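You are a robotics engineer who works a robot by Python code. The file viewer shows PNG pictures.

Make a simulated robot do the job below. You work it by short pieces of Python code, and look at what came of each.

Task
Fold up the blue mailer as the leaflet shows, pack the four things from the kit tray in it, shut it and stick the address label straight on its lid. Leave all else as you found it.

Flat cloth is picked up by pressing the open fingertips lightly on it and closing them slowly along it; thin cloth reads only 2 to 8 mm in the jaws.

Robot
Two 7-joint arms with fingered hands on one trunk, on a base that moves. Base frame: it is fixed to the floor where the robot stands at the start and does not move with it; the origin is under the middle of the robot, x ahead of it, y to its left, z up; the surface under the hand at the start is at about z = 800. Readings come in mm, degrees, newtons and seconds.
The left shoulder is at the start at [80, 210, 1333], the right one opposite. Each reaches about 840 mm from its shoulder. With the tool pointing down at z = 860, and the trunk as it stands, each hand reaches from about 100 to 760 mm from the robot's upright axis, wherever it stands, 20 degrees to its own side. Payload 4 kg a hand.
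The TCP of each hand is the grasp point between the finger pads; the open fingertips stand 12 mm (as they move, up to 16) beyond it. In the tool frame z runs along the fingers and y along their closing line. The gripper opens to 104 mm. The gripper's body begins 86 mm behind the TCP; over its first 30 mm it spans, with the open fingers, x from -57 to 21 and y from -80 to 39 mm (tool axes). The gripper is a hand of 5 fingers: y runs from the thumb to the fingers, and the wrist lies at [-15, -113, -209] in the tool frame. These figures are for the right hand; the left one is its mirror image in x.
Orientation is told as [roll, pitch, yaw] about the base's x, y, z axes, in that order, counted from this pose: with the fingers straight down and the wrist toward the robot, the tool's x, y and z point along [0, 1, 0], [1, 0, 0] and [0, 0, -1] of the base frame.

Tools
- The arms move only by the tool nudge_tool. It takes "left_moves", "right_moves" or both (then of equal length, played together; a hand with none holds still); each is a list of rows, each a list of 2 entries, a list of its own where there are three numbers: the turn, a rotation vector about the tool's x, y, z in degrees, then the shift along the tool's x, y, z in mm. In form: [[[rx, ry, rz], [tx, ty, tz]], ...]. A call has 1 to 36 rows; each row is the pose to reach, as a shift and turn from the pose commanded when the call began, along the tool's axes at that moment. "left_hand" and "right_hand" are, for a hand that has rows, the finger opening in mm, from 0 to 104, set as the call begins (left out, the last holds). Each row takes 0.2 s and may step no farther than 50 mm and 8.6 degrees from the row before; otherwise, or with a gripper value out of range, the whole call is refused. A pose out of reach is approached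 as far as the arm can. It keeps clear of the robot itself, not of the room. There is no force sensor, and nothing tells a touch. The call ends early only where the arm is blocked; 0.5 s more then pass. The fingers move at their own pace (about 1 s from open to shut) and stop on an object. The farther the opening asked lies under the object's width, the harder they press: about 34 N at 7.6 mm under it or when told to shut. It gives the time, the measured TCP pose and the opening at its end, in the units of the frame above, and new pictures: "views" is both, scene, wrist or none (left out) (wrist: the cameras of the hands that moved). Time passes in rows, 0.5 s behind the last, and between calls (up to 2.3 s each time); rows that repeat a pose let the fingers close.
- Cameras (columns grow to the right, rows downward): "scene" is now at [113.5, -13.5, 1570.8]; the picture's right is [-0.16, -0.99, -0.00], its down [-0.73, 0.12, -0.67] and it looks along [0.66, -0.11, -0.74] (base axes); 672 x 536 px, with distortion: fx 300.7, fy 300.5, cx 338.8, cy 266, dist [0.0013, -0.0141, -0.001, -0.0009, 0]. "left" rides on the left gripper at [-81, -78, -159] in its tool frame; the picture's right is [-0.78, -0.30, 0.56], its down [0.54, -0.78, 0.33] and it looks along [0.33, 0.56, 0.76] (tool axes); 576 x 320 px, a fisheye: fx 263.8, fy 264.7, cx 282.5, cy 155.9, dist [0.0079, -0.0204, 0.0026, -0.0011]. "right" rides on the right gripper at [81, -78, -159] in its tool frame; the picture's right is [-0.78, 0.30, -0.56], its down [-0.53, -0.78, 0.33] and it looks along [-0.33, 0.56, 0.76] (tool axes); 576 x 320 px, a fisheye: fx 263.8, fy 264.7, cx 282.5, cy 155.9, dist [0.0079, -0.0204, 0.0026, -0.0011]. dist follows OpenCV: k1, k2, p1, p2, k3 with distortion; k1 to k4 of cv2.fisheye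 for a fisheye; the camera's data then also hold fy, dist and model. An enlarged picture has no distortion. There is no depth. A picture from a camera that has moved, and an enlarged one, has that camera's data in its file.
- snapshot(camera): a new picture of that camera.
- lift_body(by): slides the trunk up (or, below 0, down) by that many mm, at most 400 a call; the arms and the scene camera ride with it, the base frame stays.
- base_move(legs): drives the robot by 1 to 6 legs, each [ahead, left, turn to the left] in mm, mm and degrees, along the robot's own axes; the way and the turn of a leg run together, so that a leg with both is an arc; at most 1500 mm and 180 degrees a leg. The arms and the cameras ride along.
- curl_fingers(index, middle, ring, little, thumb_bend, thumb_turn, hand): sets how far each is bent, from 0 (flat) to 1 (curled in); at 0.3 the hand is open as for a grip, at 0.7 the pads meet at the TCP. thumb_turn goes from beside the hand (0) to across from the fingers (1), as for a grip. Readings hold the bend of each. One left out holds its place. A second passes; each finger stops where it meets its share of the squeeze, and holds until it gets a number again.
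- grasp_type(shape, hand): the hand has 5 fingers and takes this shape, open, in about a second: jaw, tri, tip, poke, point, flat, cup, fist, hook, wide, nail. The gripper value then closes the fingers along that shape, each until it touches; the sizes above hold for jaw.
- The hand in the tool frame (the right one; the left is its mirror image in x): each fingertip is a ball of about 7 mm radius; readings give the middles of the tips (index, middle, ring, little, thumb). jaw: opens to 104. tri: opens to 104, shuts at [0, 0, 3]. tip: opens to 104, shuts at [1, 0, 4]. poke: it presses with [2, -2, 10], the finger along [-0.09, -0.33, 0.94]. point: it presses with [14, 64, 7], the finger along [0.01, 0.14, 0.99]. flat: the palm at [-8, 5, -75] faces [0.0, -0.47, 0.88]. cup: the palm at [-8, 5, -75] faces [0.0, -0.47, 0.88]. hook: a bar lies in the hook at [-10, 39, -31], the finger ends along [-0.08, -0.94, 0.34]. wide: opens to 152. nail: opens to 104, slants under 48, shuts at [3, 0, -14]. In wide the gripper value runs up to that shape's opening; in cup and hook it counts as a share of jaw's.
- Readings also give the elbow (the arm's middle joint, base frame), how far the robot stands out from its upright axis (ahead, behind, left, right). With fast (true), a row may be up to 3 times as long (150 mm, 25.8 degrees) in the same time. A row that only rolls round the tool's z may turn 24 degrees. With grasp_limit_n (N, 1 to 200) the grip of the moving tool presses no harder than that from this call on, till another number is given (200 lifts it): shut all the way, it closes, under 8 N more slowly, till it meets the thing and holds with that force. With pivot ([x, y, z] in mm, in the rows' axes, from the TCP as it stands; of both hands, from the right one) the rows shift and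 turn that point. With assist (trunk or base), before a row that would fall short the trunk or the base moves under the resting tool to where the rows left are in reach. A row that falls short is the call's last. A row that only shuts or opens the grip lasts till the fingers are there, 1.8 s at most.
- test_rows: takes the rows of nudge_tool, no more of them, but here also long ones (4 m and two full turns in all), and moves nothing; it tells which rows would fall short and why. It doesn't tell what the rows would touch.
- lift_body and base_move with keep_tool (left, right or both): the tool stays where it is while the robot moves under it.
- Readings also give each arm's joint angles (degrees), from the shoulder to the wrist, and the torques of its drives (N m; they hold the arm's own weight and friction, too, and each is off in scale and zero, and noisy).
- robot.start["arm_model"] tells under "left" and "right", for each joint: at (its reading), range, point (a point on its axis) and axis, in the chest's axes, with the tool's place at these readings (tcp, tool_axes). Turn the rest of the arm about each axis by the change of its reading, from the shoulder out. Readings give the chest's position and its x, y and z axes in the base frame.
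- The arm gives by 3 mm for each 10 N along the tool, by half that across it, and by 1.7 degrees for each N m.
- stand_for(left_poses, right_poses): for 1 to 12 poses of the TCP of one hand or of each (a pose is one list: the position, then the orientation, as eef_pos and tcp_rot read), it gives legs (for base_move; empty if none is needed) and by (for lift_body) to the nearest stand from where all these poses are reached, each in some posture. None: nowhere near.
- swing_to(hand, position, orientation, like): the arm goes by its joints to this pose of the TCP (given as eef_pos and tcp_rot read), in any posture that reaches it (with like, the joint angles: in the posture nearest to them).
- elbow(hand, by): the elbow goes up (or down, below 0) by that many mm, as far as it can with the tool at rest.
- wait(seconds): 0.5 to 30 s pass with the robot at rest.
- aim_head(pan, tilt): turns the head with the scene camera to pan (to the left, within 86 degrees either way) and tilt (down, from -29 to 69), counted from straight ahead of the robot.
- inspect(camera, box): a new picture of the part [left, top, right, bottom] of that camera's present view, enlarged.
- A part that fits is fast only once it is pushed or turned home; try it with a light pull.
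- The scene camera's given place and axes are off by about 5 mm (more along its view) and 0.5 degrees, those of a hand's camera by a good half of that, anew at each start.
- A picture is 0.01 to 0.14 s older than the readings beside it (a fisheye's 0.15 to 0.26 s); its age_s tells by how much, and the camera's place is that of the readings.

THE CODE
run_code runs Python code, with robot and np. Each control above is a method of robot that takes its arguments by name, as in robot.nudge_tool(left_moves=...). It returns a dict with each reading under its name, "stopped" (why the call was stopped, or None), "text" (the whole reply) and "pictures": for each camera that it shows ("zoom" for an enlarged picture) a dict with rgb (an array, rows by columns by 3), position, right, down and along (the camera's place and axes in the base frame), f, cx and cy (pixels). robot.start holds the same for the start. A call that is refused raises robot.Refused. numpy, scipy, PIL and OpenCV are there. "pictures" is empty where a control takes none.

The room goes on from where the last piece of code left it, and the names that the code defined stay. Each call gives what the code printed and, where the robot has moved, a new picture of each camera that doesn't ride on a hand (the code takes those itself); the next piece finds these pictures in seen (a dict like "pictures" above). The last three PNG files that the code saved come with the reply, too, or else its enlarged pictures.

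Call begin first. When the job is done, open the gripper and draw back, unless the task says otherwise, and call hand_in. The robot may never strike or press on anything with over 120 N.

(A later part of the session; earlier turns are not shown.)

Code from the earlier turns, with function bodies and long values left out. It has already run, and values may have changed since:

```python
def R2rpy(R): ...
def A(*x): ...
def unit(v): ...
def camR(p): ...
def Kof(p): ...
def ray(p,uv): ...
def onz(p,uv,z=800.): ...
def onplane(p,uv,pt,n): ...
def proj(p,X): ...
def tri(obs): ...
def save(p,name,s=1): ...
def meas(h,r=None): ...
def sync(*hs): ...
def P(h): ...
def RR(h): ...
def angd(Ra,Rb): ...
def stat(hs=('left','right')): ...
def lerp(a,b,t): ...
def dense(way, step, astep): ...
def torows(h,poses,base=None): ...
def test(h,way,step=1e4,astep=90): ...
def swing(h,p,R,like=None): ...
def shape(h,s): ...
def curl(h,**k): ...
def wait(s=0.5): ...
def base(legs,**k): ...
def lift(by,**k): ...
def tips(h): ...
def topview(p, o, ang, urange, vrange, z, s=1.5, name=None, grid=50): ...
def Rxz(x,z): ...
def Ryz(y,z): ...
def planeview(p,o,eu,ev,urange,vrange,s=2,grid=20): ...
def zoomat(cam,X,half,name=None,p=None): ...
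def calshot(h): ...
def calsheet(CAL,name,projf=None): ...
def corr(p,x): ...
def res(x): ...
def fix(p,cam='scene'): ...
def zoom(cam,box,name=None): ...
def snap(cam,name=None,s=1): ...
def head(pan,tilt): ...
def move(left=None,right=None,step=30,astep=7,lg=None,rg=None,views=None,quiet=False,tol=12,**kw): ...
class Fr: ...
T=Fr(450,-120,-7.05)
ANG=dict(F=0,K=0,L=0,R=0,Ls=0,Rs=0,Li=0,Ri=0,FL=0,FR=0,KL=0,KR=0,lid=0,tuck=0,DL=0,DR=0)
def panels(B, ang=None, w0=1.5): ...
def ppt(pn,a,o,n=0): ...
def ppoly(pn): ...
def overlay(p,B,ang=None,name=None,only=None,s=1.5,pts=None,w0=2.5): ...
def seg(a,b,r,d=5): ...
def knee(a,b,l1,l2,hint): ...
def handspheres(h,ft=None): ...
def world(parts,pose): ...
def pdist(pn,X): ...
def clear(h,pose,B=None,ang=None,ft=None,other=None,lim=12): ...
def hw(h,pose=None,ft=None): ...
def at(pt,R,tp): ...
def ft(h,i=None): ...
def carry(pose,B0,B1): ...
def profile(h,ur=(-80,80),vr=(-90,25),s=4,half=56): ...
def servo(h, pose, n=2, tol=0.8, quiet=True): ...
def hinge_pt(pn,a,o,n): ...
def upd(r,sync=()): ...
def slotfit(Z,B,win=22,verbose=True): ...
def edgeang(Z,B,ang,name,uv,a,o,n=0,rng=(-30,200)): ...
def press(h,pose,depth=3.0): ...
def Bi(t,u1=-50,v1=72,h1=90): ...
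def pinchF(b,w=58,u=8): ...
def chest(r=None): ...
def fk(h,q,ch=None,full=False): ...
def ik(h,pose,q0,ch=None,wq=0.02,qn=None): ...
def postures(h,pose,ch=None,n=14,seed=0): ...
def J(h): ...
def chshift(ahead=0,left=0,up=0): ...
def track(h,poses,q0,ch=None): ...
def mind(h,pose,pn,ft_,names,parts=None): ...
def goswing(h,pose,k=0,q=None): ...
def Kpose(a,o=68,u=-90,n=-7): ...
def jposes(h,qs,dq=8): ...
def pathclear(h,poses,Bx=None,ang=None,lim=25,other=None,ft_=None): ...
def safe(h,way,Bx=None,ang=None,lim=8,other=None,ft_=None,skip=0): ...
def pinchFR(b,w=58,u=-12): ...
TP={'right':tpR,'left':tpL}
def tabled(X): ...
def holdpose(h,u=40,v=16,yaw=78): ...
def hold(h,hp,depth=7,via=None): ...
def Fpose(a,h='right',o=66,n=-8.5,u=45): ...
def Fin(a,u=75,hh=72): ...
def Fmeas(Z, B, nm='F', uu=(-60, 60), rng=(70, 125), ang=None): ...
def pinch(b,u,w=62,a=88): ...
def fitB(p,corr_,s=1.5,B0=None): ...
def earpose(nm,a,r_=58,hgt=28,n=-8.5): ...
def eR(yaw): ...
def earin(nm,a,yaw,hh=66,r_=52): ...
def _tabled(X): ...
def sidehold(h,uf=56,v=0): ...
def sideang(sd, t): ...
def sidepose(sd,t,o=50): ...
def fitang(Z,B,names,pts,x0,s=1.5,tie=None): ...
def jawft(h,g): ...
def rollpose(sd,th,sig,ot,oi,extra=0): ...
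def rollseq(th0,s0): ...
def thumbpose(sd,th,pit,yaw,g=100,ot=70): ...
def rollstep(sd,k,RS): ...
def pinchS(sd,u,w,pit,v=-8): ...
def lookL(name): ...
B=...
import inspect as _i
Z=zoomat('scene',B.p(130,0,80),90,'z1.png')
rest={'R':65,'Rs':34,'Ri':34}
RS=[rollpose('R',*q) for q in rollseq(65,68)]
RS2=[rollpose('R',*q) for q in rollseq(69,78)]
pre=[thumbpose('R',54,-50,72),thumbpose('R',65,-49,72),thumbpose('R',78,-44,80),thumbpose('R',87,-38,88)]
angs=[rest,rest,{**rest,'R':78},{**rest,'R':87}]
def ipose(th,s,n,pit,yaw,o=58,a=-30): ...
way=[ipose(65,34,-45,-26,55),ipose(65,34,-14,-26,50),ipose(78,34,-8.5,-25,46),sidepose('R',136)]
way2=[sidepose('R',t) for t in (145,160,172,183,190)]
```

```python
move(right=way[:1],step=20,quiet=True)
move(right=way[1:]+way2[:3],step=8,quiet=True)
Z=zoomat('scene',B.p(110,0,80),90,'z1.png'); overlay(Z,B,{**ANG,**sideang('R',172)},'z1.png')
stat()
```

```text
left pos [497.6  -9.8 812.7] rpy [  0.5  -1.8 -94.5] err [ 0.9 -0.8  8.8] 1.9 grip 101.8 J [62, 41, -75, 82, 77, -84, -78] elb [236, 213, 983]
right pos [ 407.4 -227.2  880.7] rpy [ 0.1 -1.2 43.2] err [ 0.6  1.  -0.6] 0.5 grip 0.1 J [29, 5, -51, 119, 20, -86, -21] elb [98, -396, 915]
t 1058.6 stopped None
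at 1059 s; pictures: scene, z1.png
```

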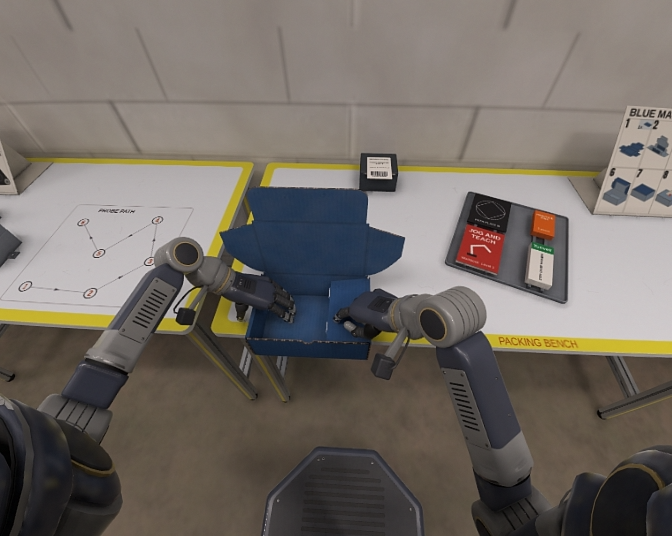

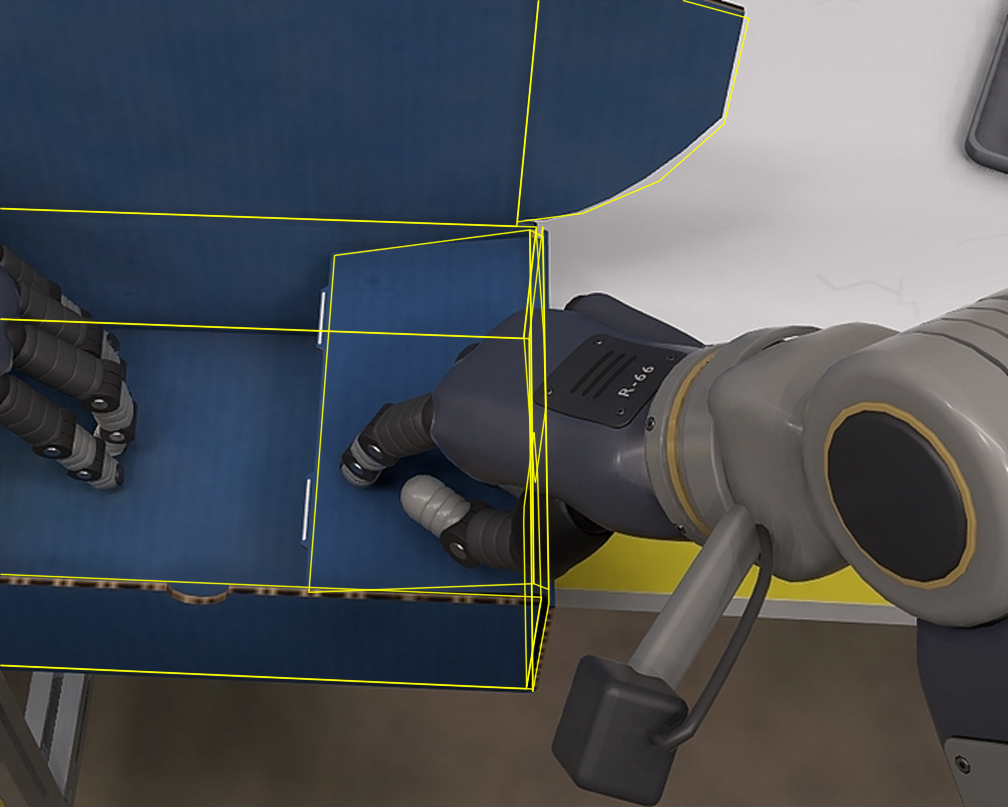

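```python
move(right=way2[3:],step=6,quiet=True)
Z=zoomat('scene',B.p(110,0,80),90,'z2.png'); overlay(Z,B,{**ANG,**sideang('R',190)},'z2.png')
e=sidepose('R',160)
way=[sidepose('R',183),sidepose('R',172),e,(e[0]+B.d(15,0,45),e[1]),(e[0]+B.d(50,0,95),e[1]),(e[0]+B.d(150,-10,125),B.R(0,-25,70))]
move(right=way[:3],step=8,quiet=True)
move(right=way[3:],step=18,quiet=True)
stat()
Z=zoomat('scene',B.p(130,0,80),90,'z1.png'); overlay(Z,B,{**ANG,'R':69,'Rs':39,'Ri':39},'z1.png')
```

```text
left pos [497.6 -10.2 812.9] rpy [  0.5  -1.7 -94.5] err [ 0.9 -1.2  9. ] 1.8 grip 101.7 J [62, 41, -75, 82, 77, -84, -78] elb [237, 211, 981]
right pos [ 380.6 -376.5 1011.8] rpy [  0.1 -25.2  63.4] err [-0.2  1.2  1.5] 0.3 grip 0.0 J [57, 22, -28, 116, 84, -110, -49] elb [126, -466, 930]
t 1064.5 stopped None
at 1064 s; pictures: scene, z2.png, z1.png
```

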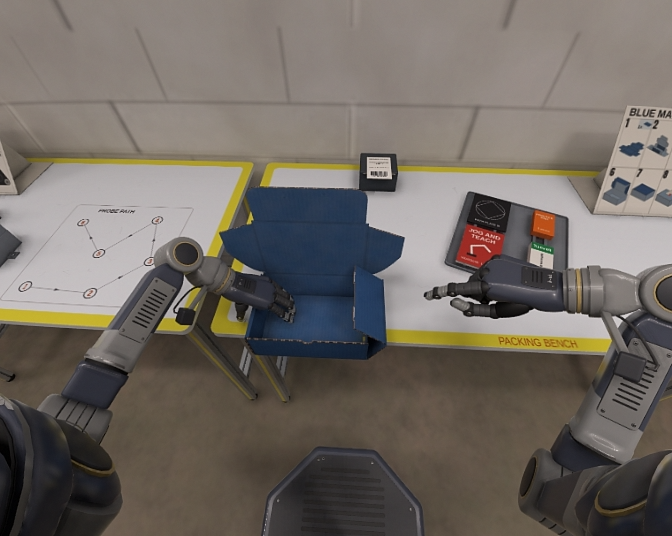

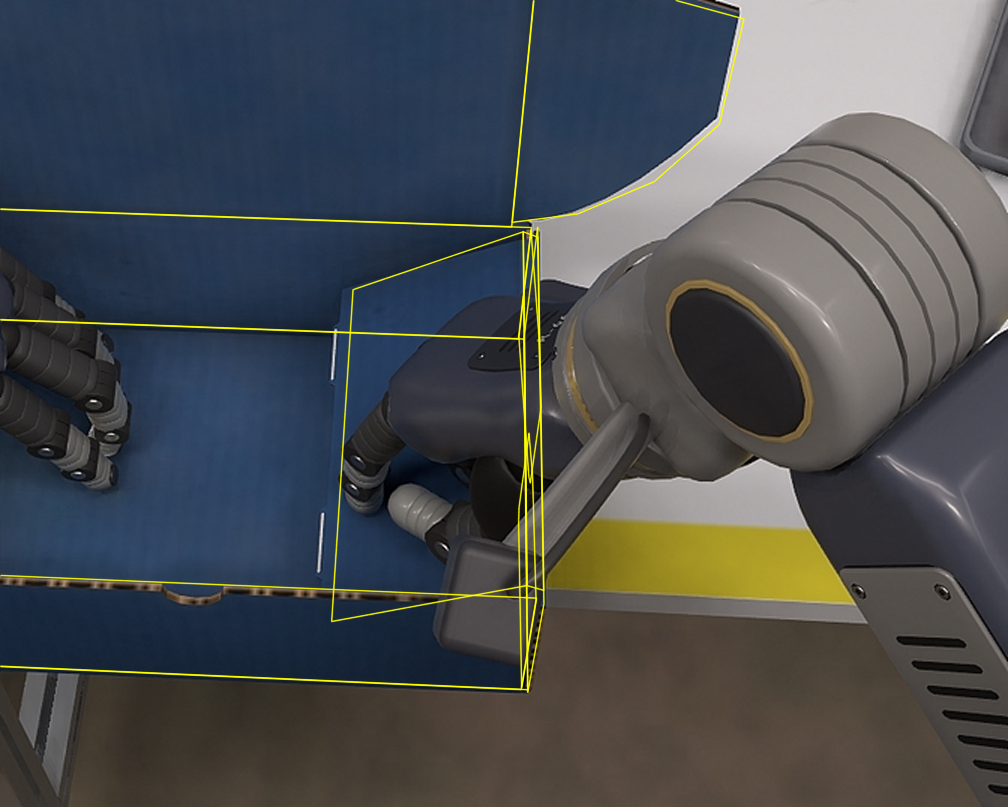

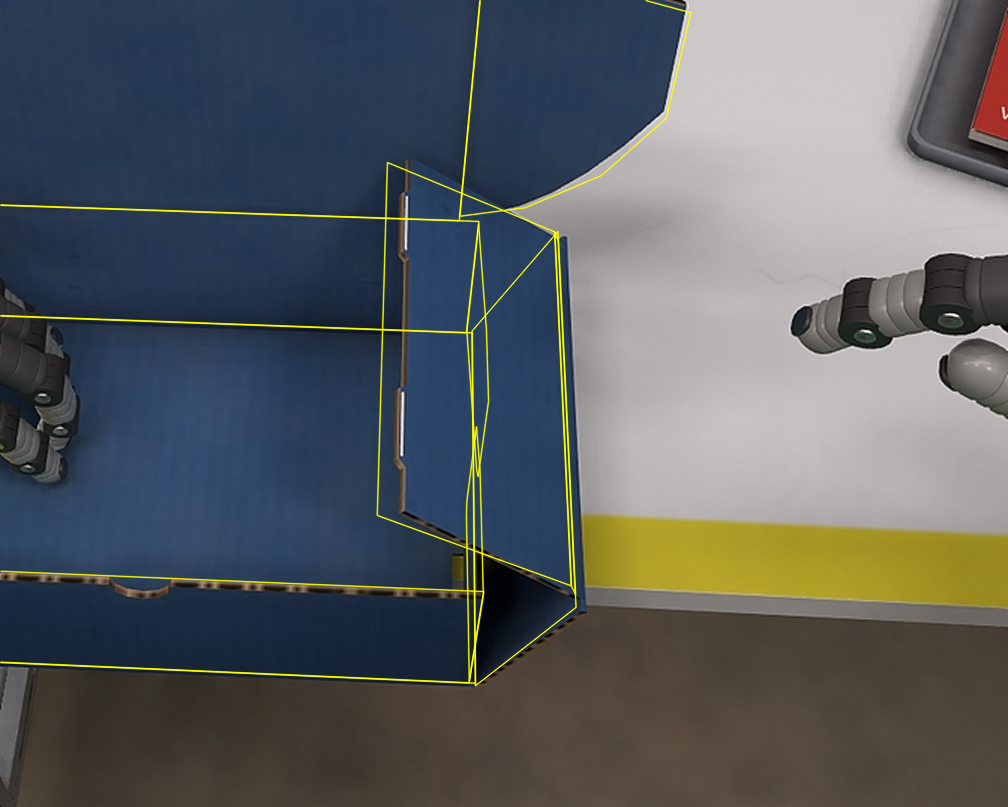

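```python
rest={'R':66,'Rs':38,'Ri':38}
shape('right','jaw'); move(right=[None],rg=100,quiet=True)
RS=[rollpose('R',*q) for q in rollseq(66,76)]
pre=[thumbpose('R',55,-56,72),thumbpose('R',66,-52,72),thumbpose('R',79,-43,80),thumbpose('R',87,-36,88)]
angs=[rest,rest,{**rest,'R':79},{**rest,'R':87}]
for ps,a in zip(pre,angs): print(B.inv(ps[0]),clear('right',ps,B,{**ANG,**a},jawft('right',100),other=hw('left'),lim=12))
p0=(pre[0][0]+B.d(60,-10,50),pre[0][1])
print(clear('right',p0,B,{**ANG,**rest},other=hw('left')))
print(test('right',[p0]+pre+[r[0] for r in RS[3:10]],astep=30))
stat()
```

```text
[141.8  -0.5 102.9] index/Ri:12
[127.8   0.5 108.7] thumb/R:-0 thumb/Rs:0 thumb/Ri:5 middle/Ri:8 index/Ri:8
[105.3  -2.9 109.5] thumb/R:-0 thumb/Rs:2 thumb/Ri:7
[ 90.5  -8.4 106.7] thumb/R:-0 thumb/Rs:2 thumb/FR:6 thumb/Ri:8 thumb/KR:10

every row is in reach
right fingertips at the last pose, as now bent (base frame): [[461.0, -178.0, 840.0], [478.0, -180.0, 839.0], [494.0, -182.0, 843.0], [509.0, -187.0, 861.0], [450.0, -292.0, 840.0]]
left pos [497.5 -10.  812.8] rpy [  0.5  -1.7 -94.5] err [ 0.8 -1.   8.9] 1.8 grip 101.6 J [62, 41, -75, 82, 77, -84, -78] elb [238, 212, 985]
right pos [ 380.8 -376.7 1011. ] rpy [  0.1 -25.2  63.4] err [0.  1.  0.7] 0.3 grip 94.0 J [57, 22, -28, 116, 84, -110, -49] elb [130, -462, 927]
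t 1066.4 stopped None
at 1066 s; pictures: scene
```

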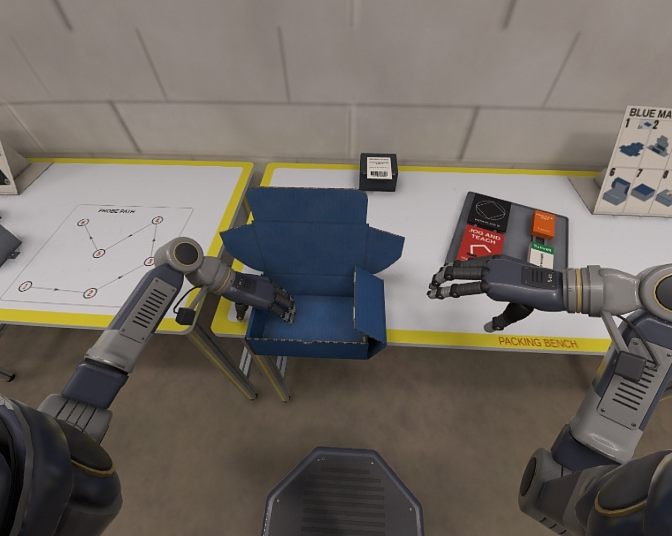

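```python
safe('right',[p0,pre[0]],B,{**ANG,**rest},lim=5,other=hw('left'))
move(right=[p0],step=20,quiet=True,rg=100)
move(right=[pre[0]],step=12,quiet=True); servo('right',pre[0])
print(B.inv(tips('right')))
move(right=pre[1:],step=6,astep=4,quiet=True)
print(B.inv(tips('right')))
Z=zoomat('scene',B.p(110,0,80),90,'z1.png'); overlay(Z,B,{**ANG,**rest,'R':87},'z1.png'); stat()
```

```text
[[107.6   6.  148.4]
 [111.3  23.  149.4]
 [119.9  37.6 151.7]
 [140.9  48.1 160.1]
 [171.2  -7.5  55. ]]
[[ 43.9 -16.3 136.1]
 [ 42.6   1.  136.3]
 [ 45.8  17.6 139.5]
 [ 59.2  33.7 153. ]
 [134.2 -13.3  72.6]]
left pos [497.7  -9.9 812.9] rpy [  0.5  -1.8 -94.5] err [ 1.  -0.9  9. ] 1.9 grip 101.6 J [63, 41, -75, 82, 77, -84, -78] elb [240, 210, 983]
right pos [ 457.  -211.3  906.3] rpy [  0.5 -35.8  81.3] err [-3.6 -0.  -0.4] 0.5 grip 91.8 J [35, 20, -43, 88, 84, -84, -75] elb [153, -442, 928]
t 1074.3 stopped None
at 1076 s; pictures: scene, z1.png
```

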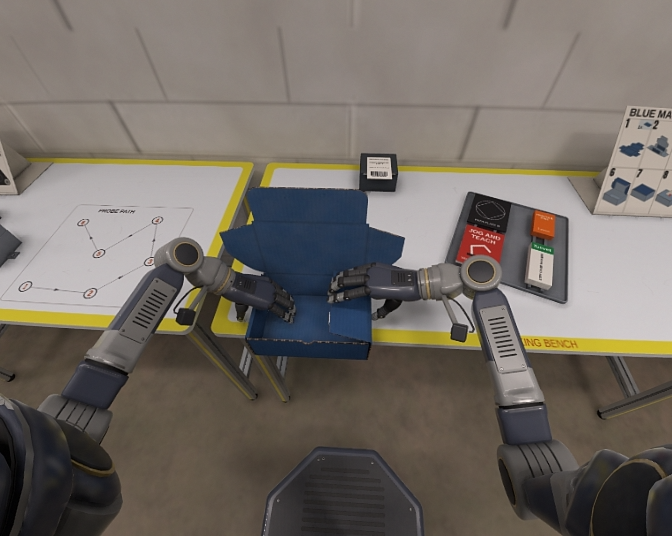

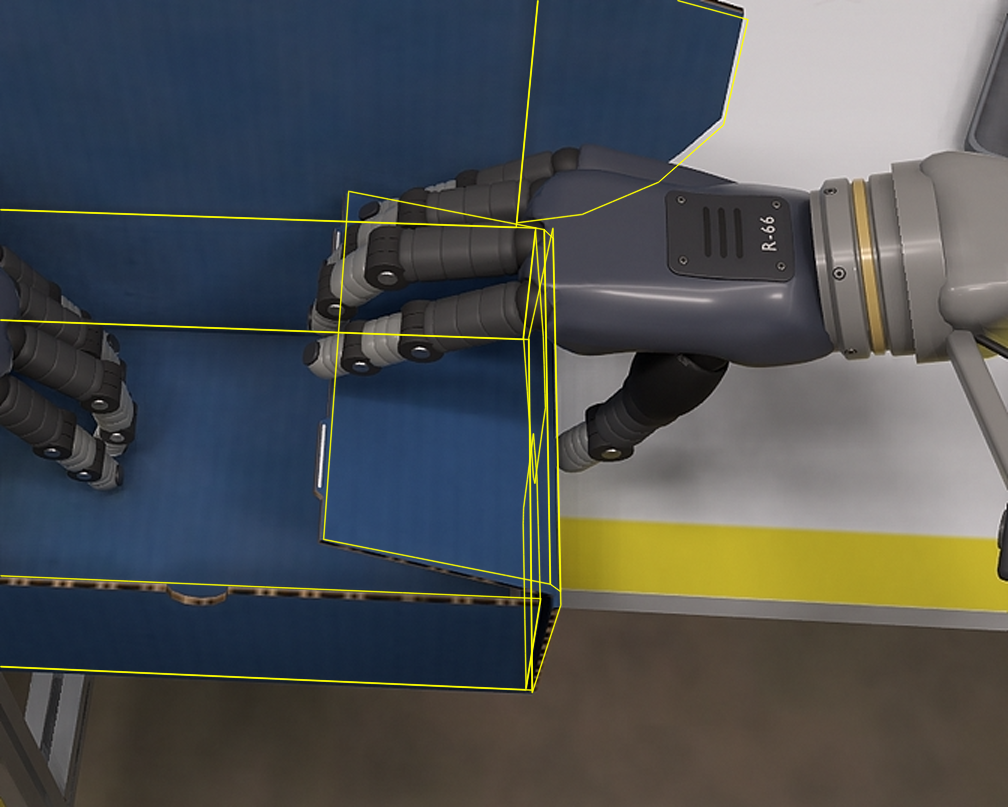

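```python
move(right=[thumbpose('R',88,-34,88,g=85)],rg=85,step=4,quiet=True)
move(right=[RS[3][0]],rg=85,step=4,quiet=True); move(right=[None,None],rg=71,quiet=True); wait(0.5)
print(B.inv(tips('right')))
for k in (4,5): rollstep('R',k,RS)
Z=zoomat('scene',B.p(110,0,60),90,'z1.png'); overlay(Z,B,{**ANG,**RS[5][2]},'z1.png'); stat()
L=snap('left'); save(L,'l.png')
```

```text
[[ 60.4 -13.9 115.1]
 [ 61.5   3.1 115.3]
 [ 63.4  19.  119. ]
 [ 70.   34.1 131.2]
 [134.1 -11.5  66.7]]
4 g 63.6 54.0 thumb [131.6 -11.4  66.6] idx [ 63.5 -14.7  84.7] mid [63.9  2.3 85.2] err [ 1.9 -2.  -0.8]
5 g 56.4 56.4 thumb [132.5 -10.4  59.1] idx [ 60.9 -13.6  64.7] mid [60.8  3.1 63.8] err [-0.9 -0.9 -1.5]
left pos [497.1 -10.4 811.8] rpy [  0.5  -1.7 -94.5] err [ 0.4 -1.4  7.9] 1.8 grip 101.3 J [63, 41, -75, 82, 77, -84, -78] elb [240, 210, 983]
right pos [ 459.4 -216.9  865.4] rpy [ 0.3 -4.  81.4] err [-0.8  1.  -1.5] 0.4 grip 56.4 J [26, 30, -51, 92, 59, -86, -53] elb [204, -463, 949]
t 1085.4 stopped None
at 1085 s; pictures: scene, z1.png, l.png
```

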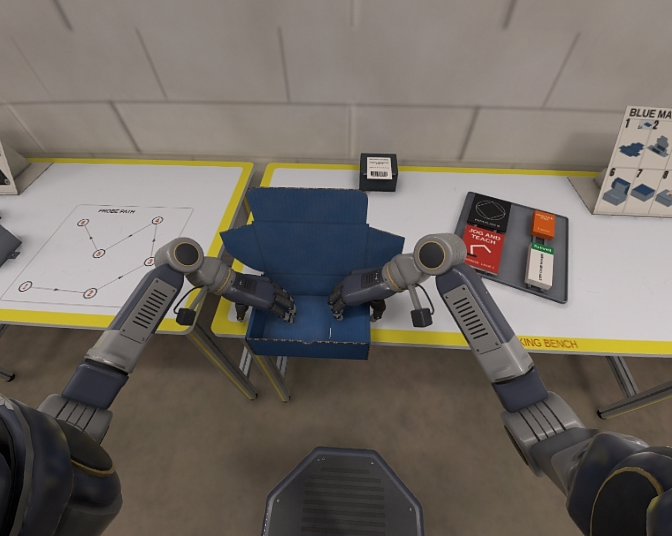

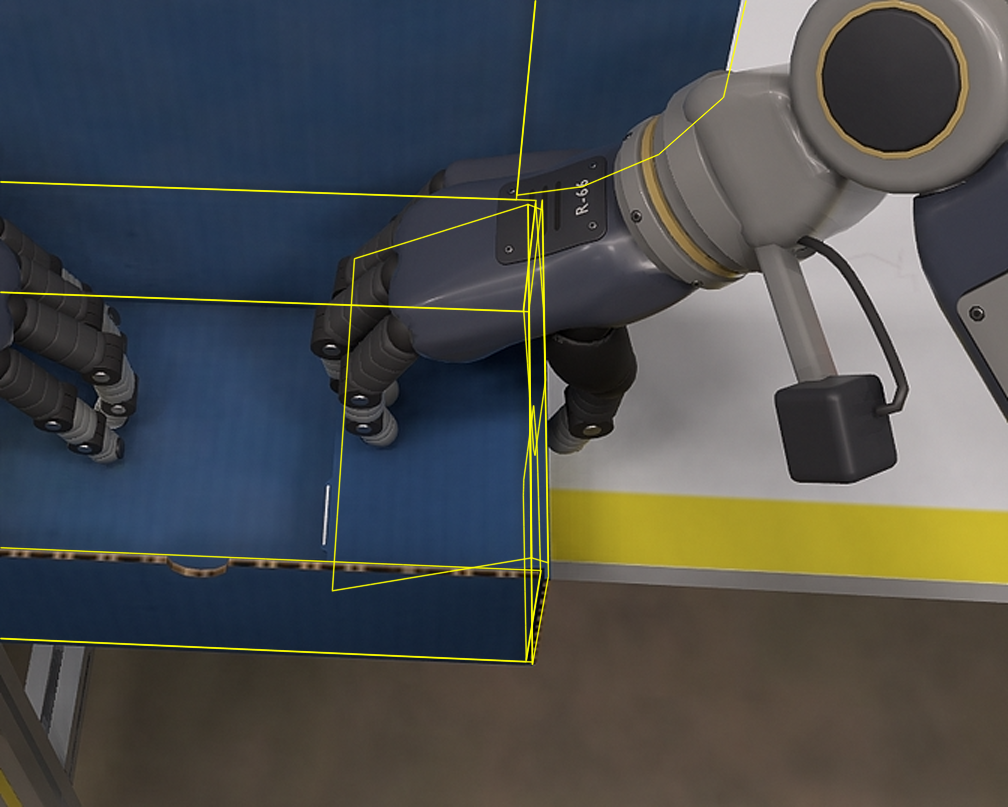

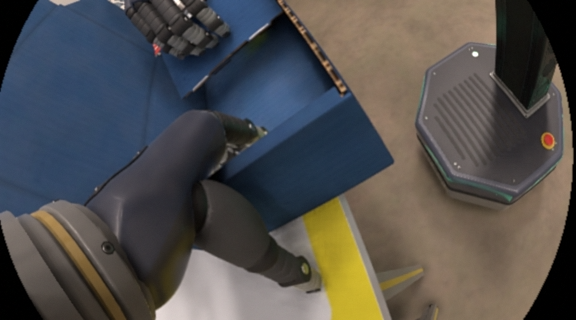

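```python
for k in (6,7,8): rollstep('R',k,RS)
Z=zoomat('scene',B.p(110,0,50),70,'z1.png'); stat()
L=snap('left'); save(L,'l.png')
```

```text
6 g 47.5 44.1 thumb [129.5  -8.6  54.4] idx [ 72.3 -12.8  51.7] mid [70.8  3.7 52.2] err [-0.9 -0.1 -0.5]
7 g 37.8 37.6 thumb [131.1 -11.4  48.8] idx [ 81.8 -15.1  42.8] mid [80.8  2.1 42.1] err [ 0.6 -2.4 -0.6]
8 g 28.6 30.2 thumb [129.4  -9.5  43.3] idx [ 90.3 -14.6  41.2] mid [89.8  2.4 40.5] err [ 0.5 -1.5  0.3]
left pos [497.   -9.  812.3] rpy [  0.5  -1.8 -94.5] err [0.3 0.  8.4] 1.9 grip 101.8 J [63, 41, -75, 82, 77, -84, -78] elb [239, 212, 984]
right pos [ 457.2 -231.7  845. ] rpy [ 0.4  2.2 81.6] err [-1.5 -0.4  0.3] 0.4 grip 30.2 J [27, 31, -55, 90, 55, -87, -52] elb [210, -466, 952]
t 1092.3 stopped None
at 1093 s; pictures: scene, z1.png, l.png
```

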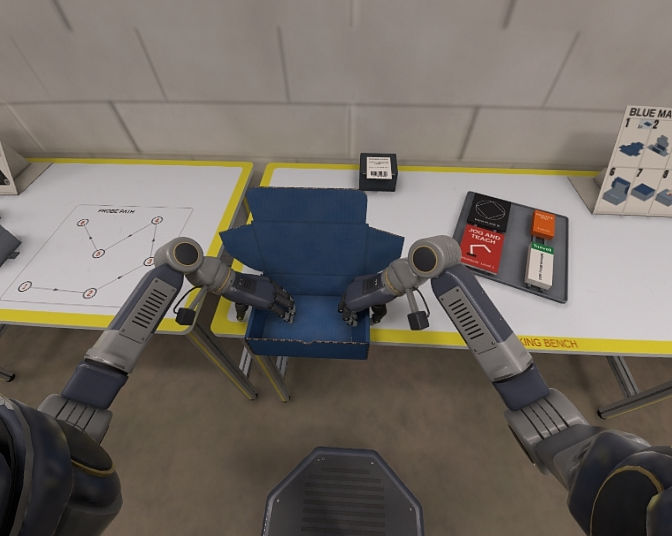

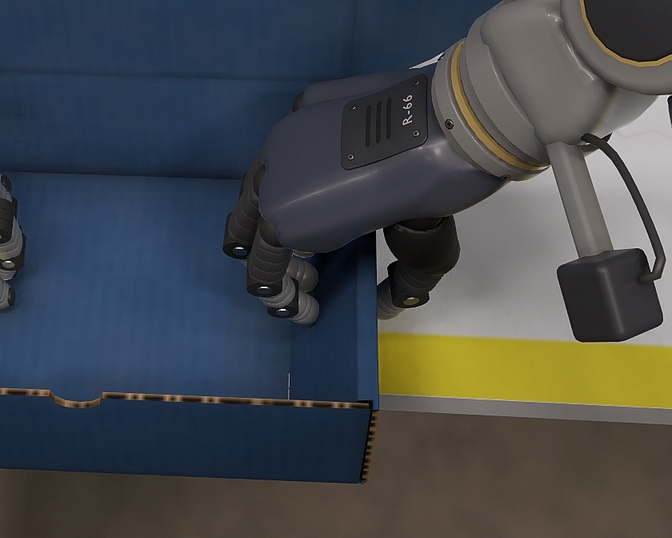

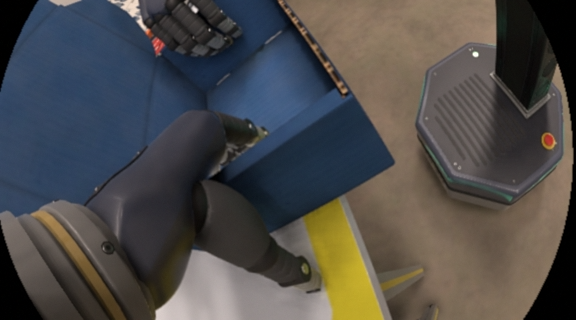

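```python
rollstep('R',9,RS)
Z=zoom('left',[170,0,330,120]); save(Z,'l0.png')
move(right=[None,None,pinchS('R',114,39,2)],rg=28,grasp_limit_n=200,step=4,quiet=True)
move(right=[pinchS('R',112,26,6)],step=4,quiet=True)
print(B.inv(tips('right'))); stat()
Z=zoom('left',[170,0,330,120]); save(Z,'l1.png')
Z=zoomat('scene',B.p(110,0,50),70,'z1.png')
```

```text
9 g 20.7 23.5 thumb [128.7  -9.6  39.8] idx [ 94.3 -14.5  37.9] mid [92.5  2.4 37.5] err [-2.1 -1.1  0.1]
[[ 89.1 -15.8  23.2]
 [ 88.2   1.1  22.5]
 [ 89.1  18.4  27.1]
 [ 92.1  33.4  39. ]
 [130.5 -10.8  27.8]]
left pos [497.2  -8.4 811.6] rpy [  0.5  -1.7 -94.4] err [0.5 0.6 7.7] 1.8 grip 101.2 J [62, 41, -75, 82, 77, -84, -78] elb [239, 212, 984]
right pos [ 456.4 -230.8  829. ] rpy [ 0.1  5.7 81.6] err [-2.2  2.   3. ] 0.3 grip 28.4 J [25, 31, -57, 89, 52, -86, -51] elb [210, -469, 950]
t 1097.4 stopped None
at 1097 s; pictures: scene, l0.png, l1.png, z1.png
```

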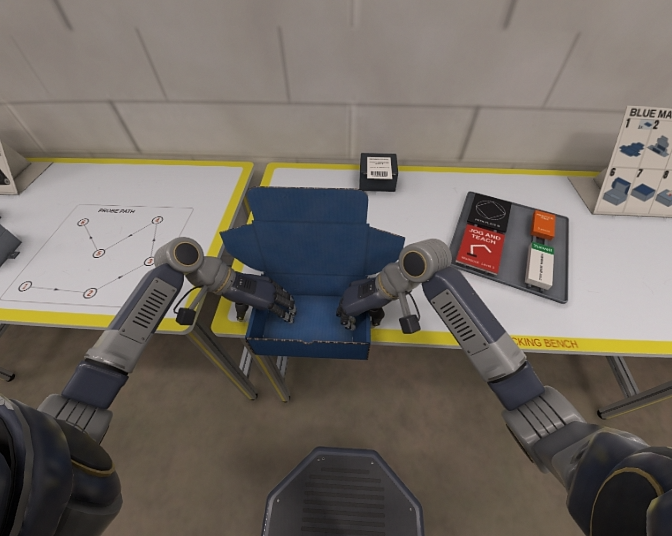

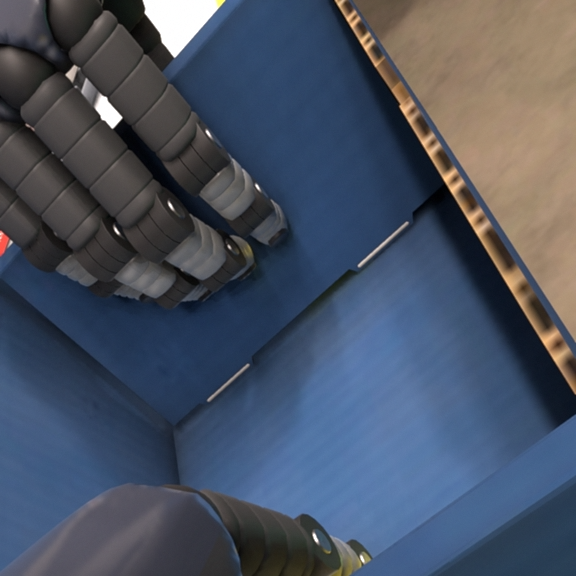

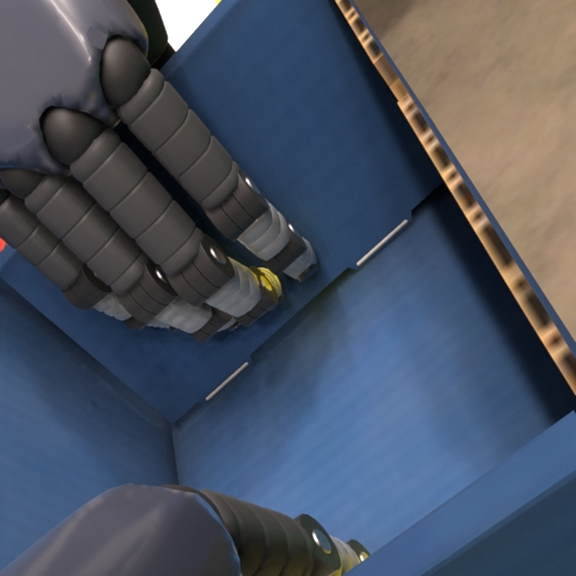

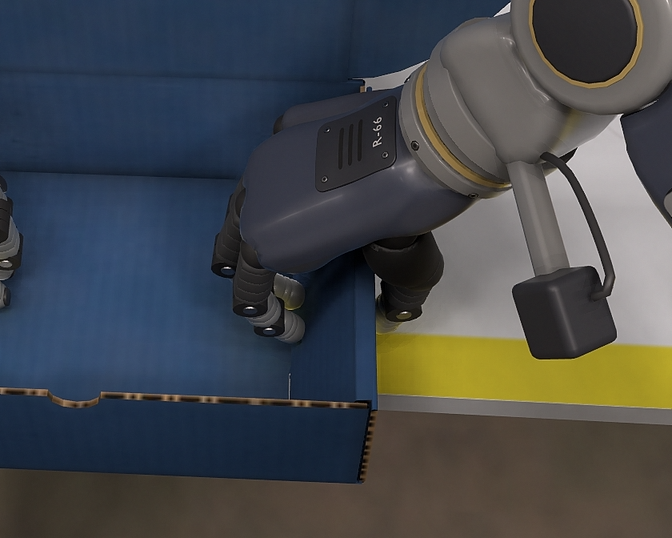

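```python
e=pinchS('R',116,26,6)
move(right=[pinchS('R',114,26,6),e,e,e],rg=0,step=4,quiet=True)
wait(0.5)
print(B.inv(tips('right'))); stat()
Z=zoom('left',[170,0,330,120]); save(Z,'l1.png')
Z=zoomat('scene',B.p(110,0,50),70,'z1.png')
```

```text
[[106.3 -12.5  23.2]
 [104.9   0.6  22. ]
 [105.2  17.2  25.4]
 [102.5  34.1  36.5]
 [124.4 -10.3  26.4]]
left pos [497.   -9.8 812.7] rpy [  0.6  -1.7 -94.1] err [ 0.3 -0.8  8.8] 1.8 grip 101.7 J [63, 41, -75, 82, 77, -84, -77] elb [239, 213, 981]
right pos [ 456.1 -237.3  825.8] rpy [ 0.3  5.8 81.8] err [-2.  -0.6 -0.2] 0.4 grip 16.2 J [26, 31, -57, 89, 52, -87, -52] elb [210, -466, 952]
t 1099.2 stopped None
at 1099 s; pictures: scene, l1.png, z1.png
```

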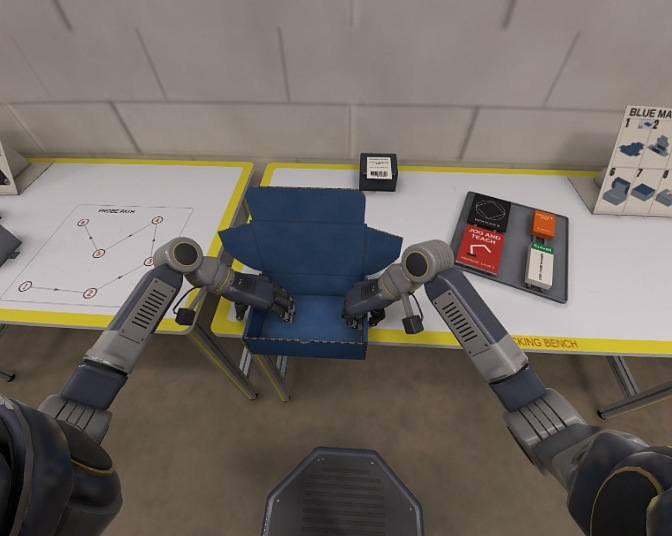

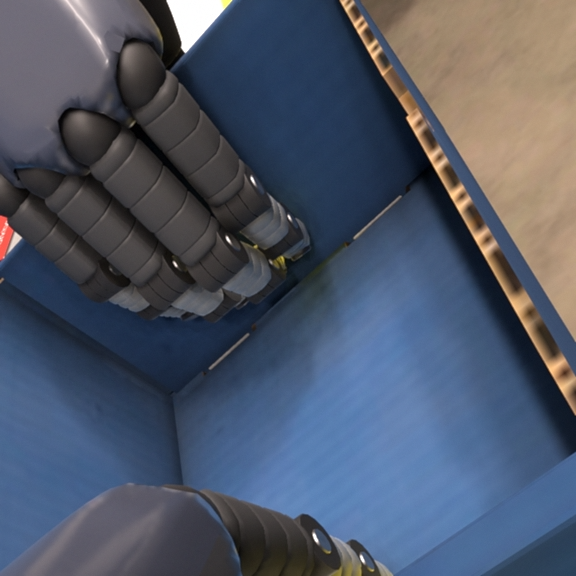

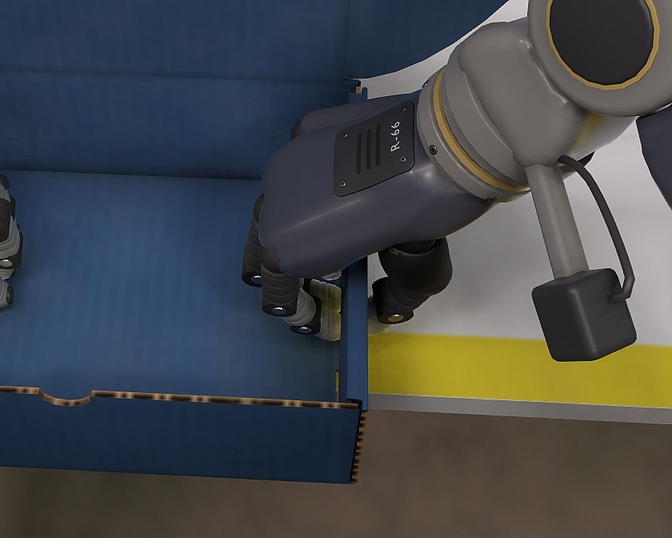

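```python
r=wait(0.5); stat(); print(B.inv(tips('right')))
move(right=[None,None],rg=22,quiet=True); move(right=[None,None,None],rg=45,quiet=True)
print(B.inv(tips('right')))
Z=zoom('left',[170,0,330,120]); save(Z,'l1.png')
Z=zoomat('scene',B.p(110,0,50),70,'z1.png')
```

```text
left pos [496.2  -9.  812.6] rpy [  0.5  -1.6 -94.1] err [-0.5  0.   8.7] 1.7 grip 101.2 J [63, 41, -75, 82, 77, -84, -77] elb [239, 213, 981]
right pos [ 456.1 -237.3  825.8] rpy [ 0.3  5.8 81.8] err [-2.  -0.6 -0.2] 0.4 grip 16.3 J [26, 31, -57, 89, 52, -87, -52] elb [210, -466, 952]
t 1099.7 stopped None
[[106.3 -12.5  23.2]
 [104.9   0.6  22. ]
 [105.2  17.2  25.4]
 [102.5  34.1  36.5]
 [124.4 -10.3  26.4]]
[[ 83.9 -15.   18.7]
 [ 84.2   1.4  20.1]
 [ 84.6  18.8  23.9]
 [ 80.7  33.4  35.7]
 [144.2 -11.5  26.5]]
at 1102 s; pictures: scene, l1.png, z1.png
```

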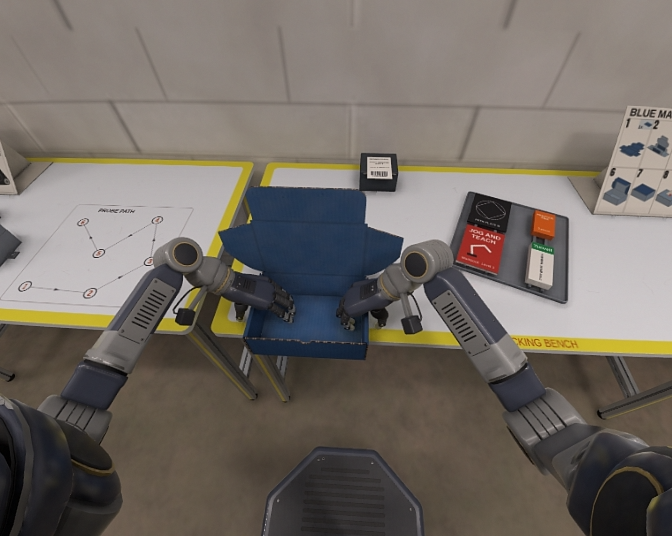

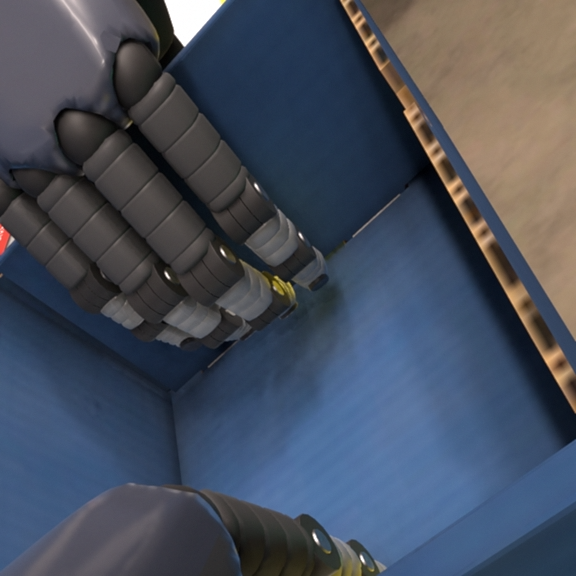

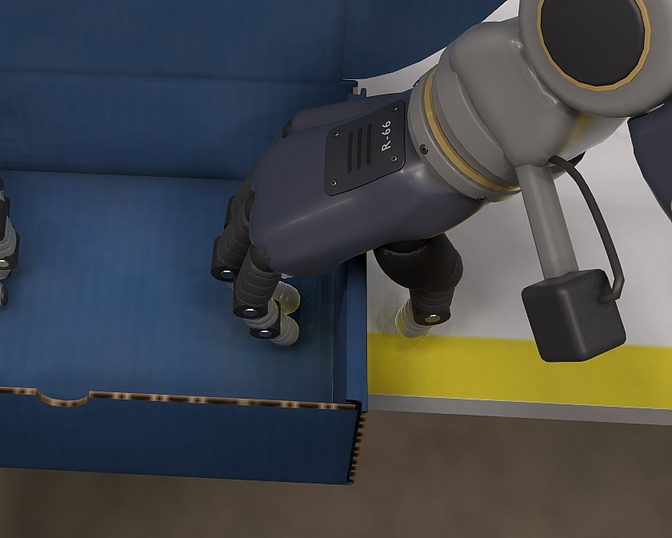

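```python
ANG.update(R=90,Rs=90,Ri=90,KR=90,FR=90)
e=pinchS('R',116,26,6)
way=[(e[0]+B.d(0,0,50),e[1]),(e[0]+B.d(0,0,98),B.R(0,0,88)),(e[0]+B.d(150,-40,150),B.R(0,-20,70))]
print([clear('right',w,B,ANG,other=hw('left')) for w in way])
move(right=way[:2],step=12,quiet=True); move(right=way[2:],step=25,quiet=True)
Z=zoom('left',[170,0,330,120]); save(Z,'l1.png')
Z=zoomat('scene',B.p(110,0,50),60,'z1.png')
Z=zoomat('scene',B.p(0,0,50),120,'z2.png');overlay(Z,B,ANG,'z2.png')
```

```text
['', '', '']
at 1106 s; pictures: scene, l1.png, z1.png, z2.png
```

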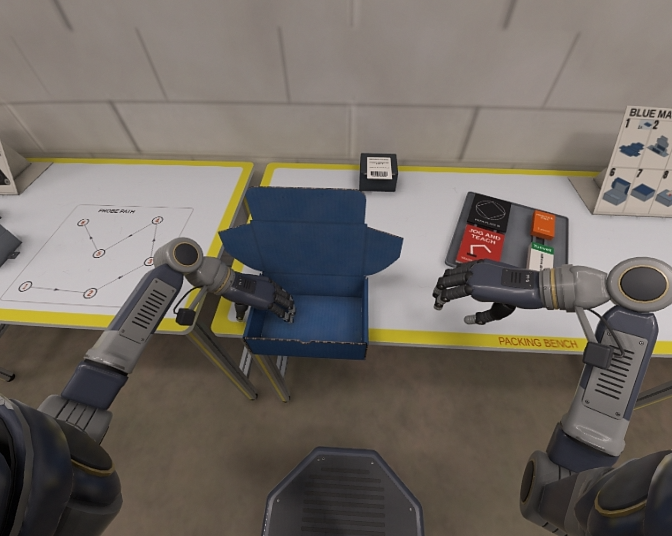

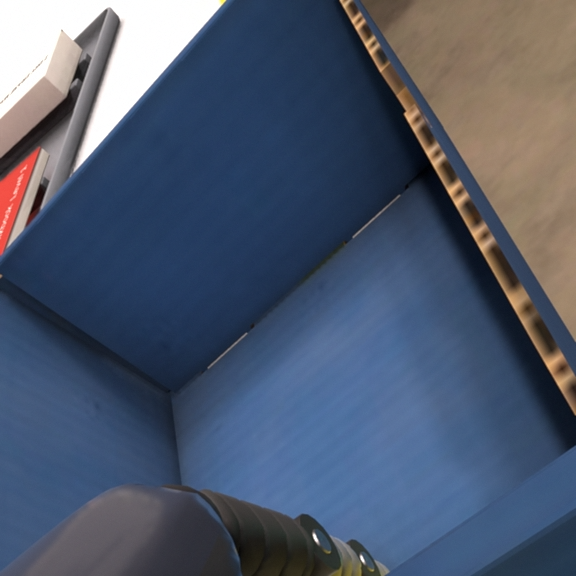

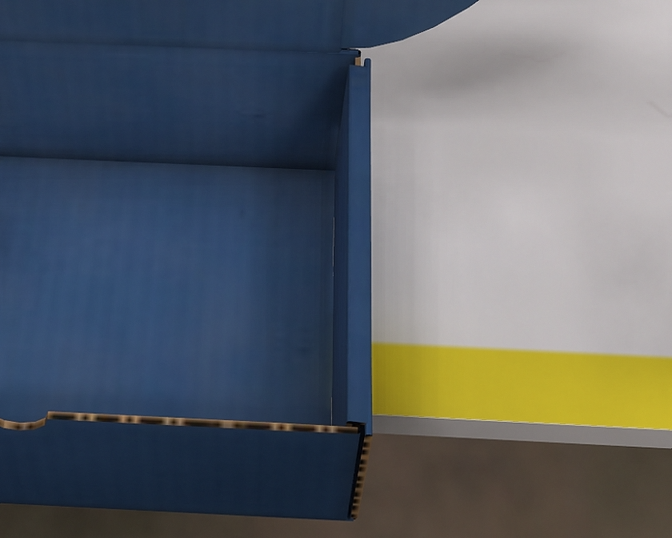

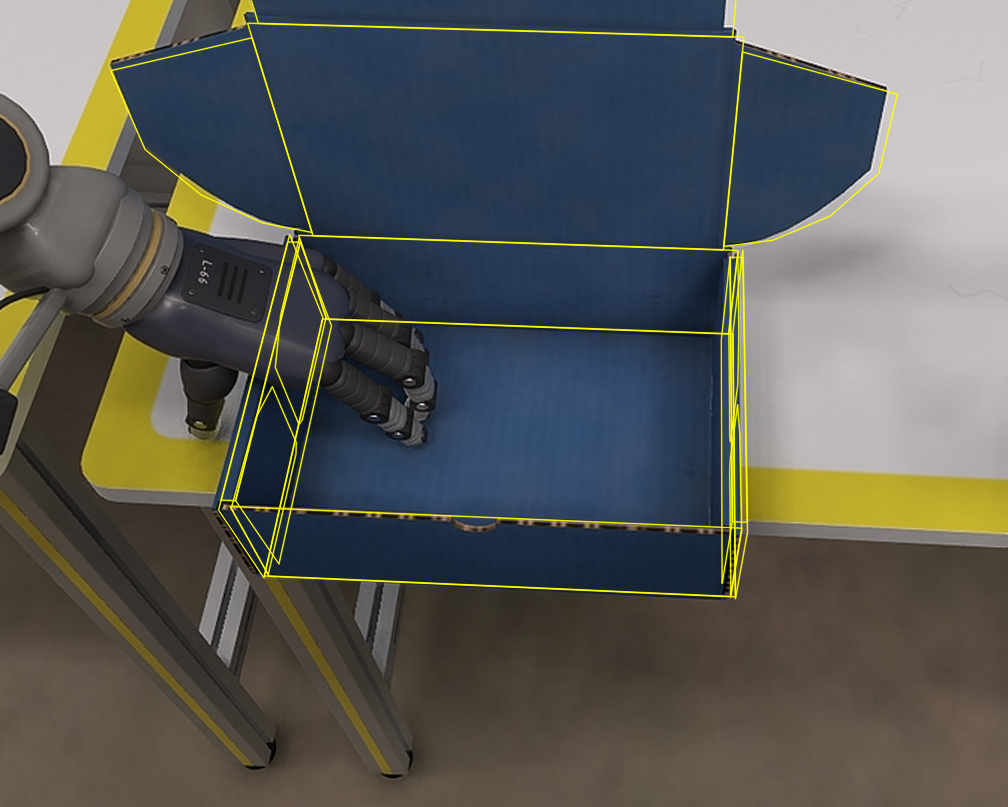

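```python
e=sidehold('left',uf=56,v=6)
way=[(e[0]+B.d(0,0,20),e[1]),(e[0]+B.d(0,0,120),e[1]),(e[0]+B.d(-130,-60,170),B.R(0,-20,-70))]
print([clear('left',w,B,ANG,other=hw('right')) for w in way])
move(left=way[:1],step=8,quiet=True); move(left=way[1:2],step=15,quiet=True); move(left=way[2:],step=25,quiet=True)
stat()
Z=zoomat('scene',B.p(0,0,50),105,'z2.png');overlay(Z,B,ANG,'z2.png'); save(Z,'z1.png')
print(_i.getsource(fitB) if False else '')
```

```text
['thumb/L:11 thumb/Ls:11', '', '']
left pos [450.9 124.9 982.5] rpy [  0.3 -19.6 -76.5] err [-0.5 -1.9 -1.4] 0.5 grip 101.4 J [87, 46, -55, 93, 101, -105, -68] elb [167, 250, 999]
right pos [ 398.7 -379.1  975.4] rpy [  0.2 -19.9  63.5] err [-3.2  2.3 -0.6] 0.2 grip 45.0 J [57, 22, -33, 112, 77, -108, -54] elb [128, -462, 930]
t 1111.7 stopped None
at 1112 s; pictures: scene, z2.png, z1.png
```

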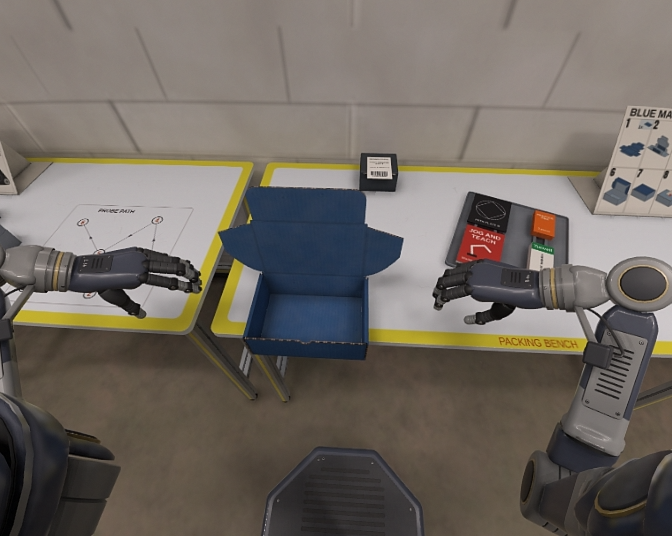

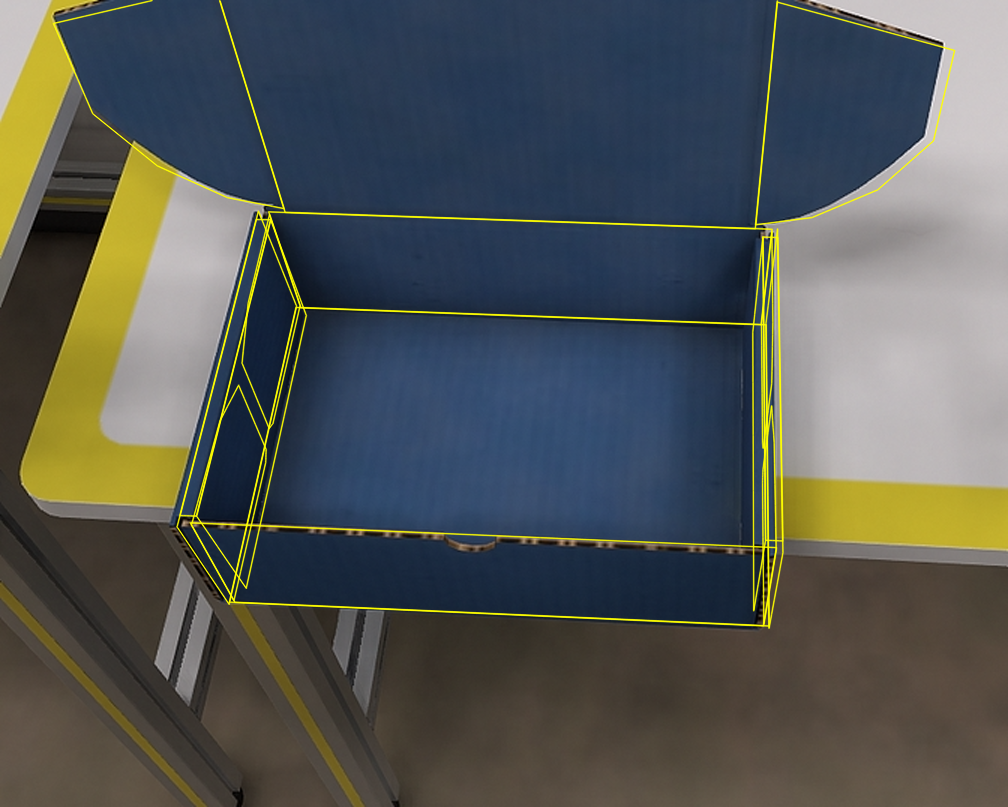

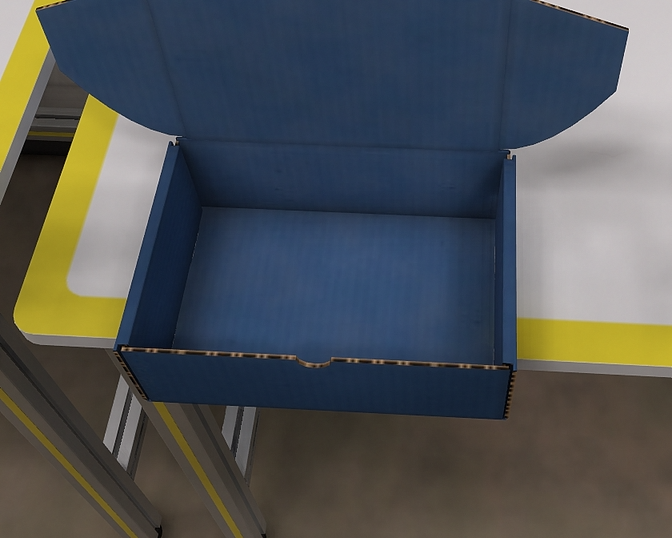

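```python
B=T.sub(u=-3.5,v=28.9,h=0.7) if False else B
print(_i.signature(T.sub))
B=T.sub(-3.4,28.9,0.7)
ANG.update(L=89,R=89)
shape('left','point'); shape('right','point')
def fpush(h,v,w=35,u=100,yaw=35,pit=-25):
    sg=1 if h=='right' else -1
    return at(B.p(sg*u,v,w),B.R(0,pit,sg*yaw),TP[h])
W={h:[fpush(h,-125,120),fpush(h,-110,35),fpush(h,-92)] for h in('left','right')}
for h in W:
    print([clear(h,w,B,ANG,lim=15) for w in W[h]]); print(test(h,W[h]+[fpush(h,-15)],astep=30))
```

```text
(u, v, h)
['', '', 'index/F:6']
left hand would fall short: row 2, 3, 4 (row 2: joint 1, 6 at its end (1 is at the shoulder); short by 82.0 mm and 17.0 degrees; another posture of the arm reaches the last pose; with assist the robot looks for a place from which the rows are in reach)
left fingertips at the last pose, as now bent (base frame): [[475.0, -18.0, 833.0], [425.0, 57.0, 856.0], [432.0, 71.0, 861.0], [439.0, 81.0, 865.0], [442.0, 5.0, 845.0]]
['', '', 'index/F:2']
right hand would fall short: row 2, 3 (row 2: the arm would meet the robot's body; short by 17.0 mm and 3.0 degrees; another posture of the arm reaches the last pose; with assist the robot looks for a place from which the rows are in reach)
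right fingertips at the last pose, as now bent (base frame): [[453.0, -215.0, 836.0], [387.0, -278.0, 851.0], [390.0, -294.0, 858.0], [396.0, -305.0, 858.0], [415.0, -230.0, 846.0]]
at 1115 s; pictures: scene
```

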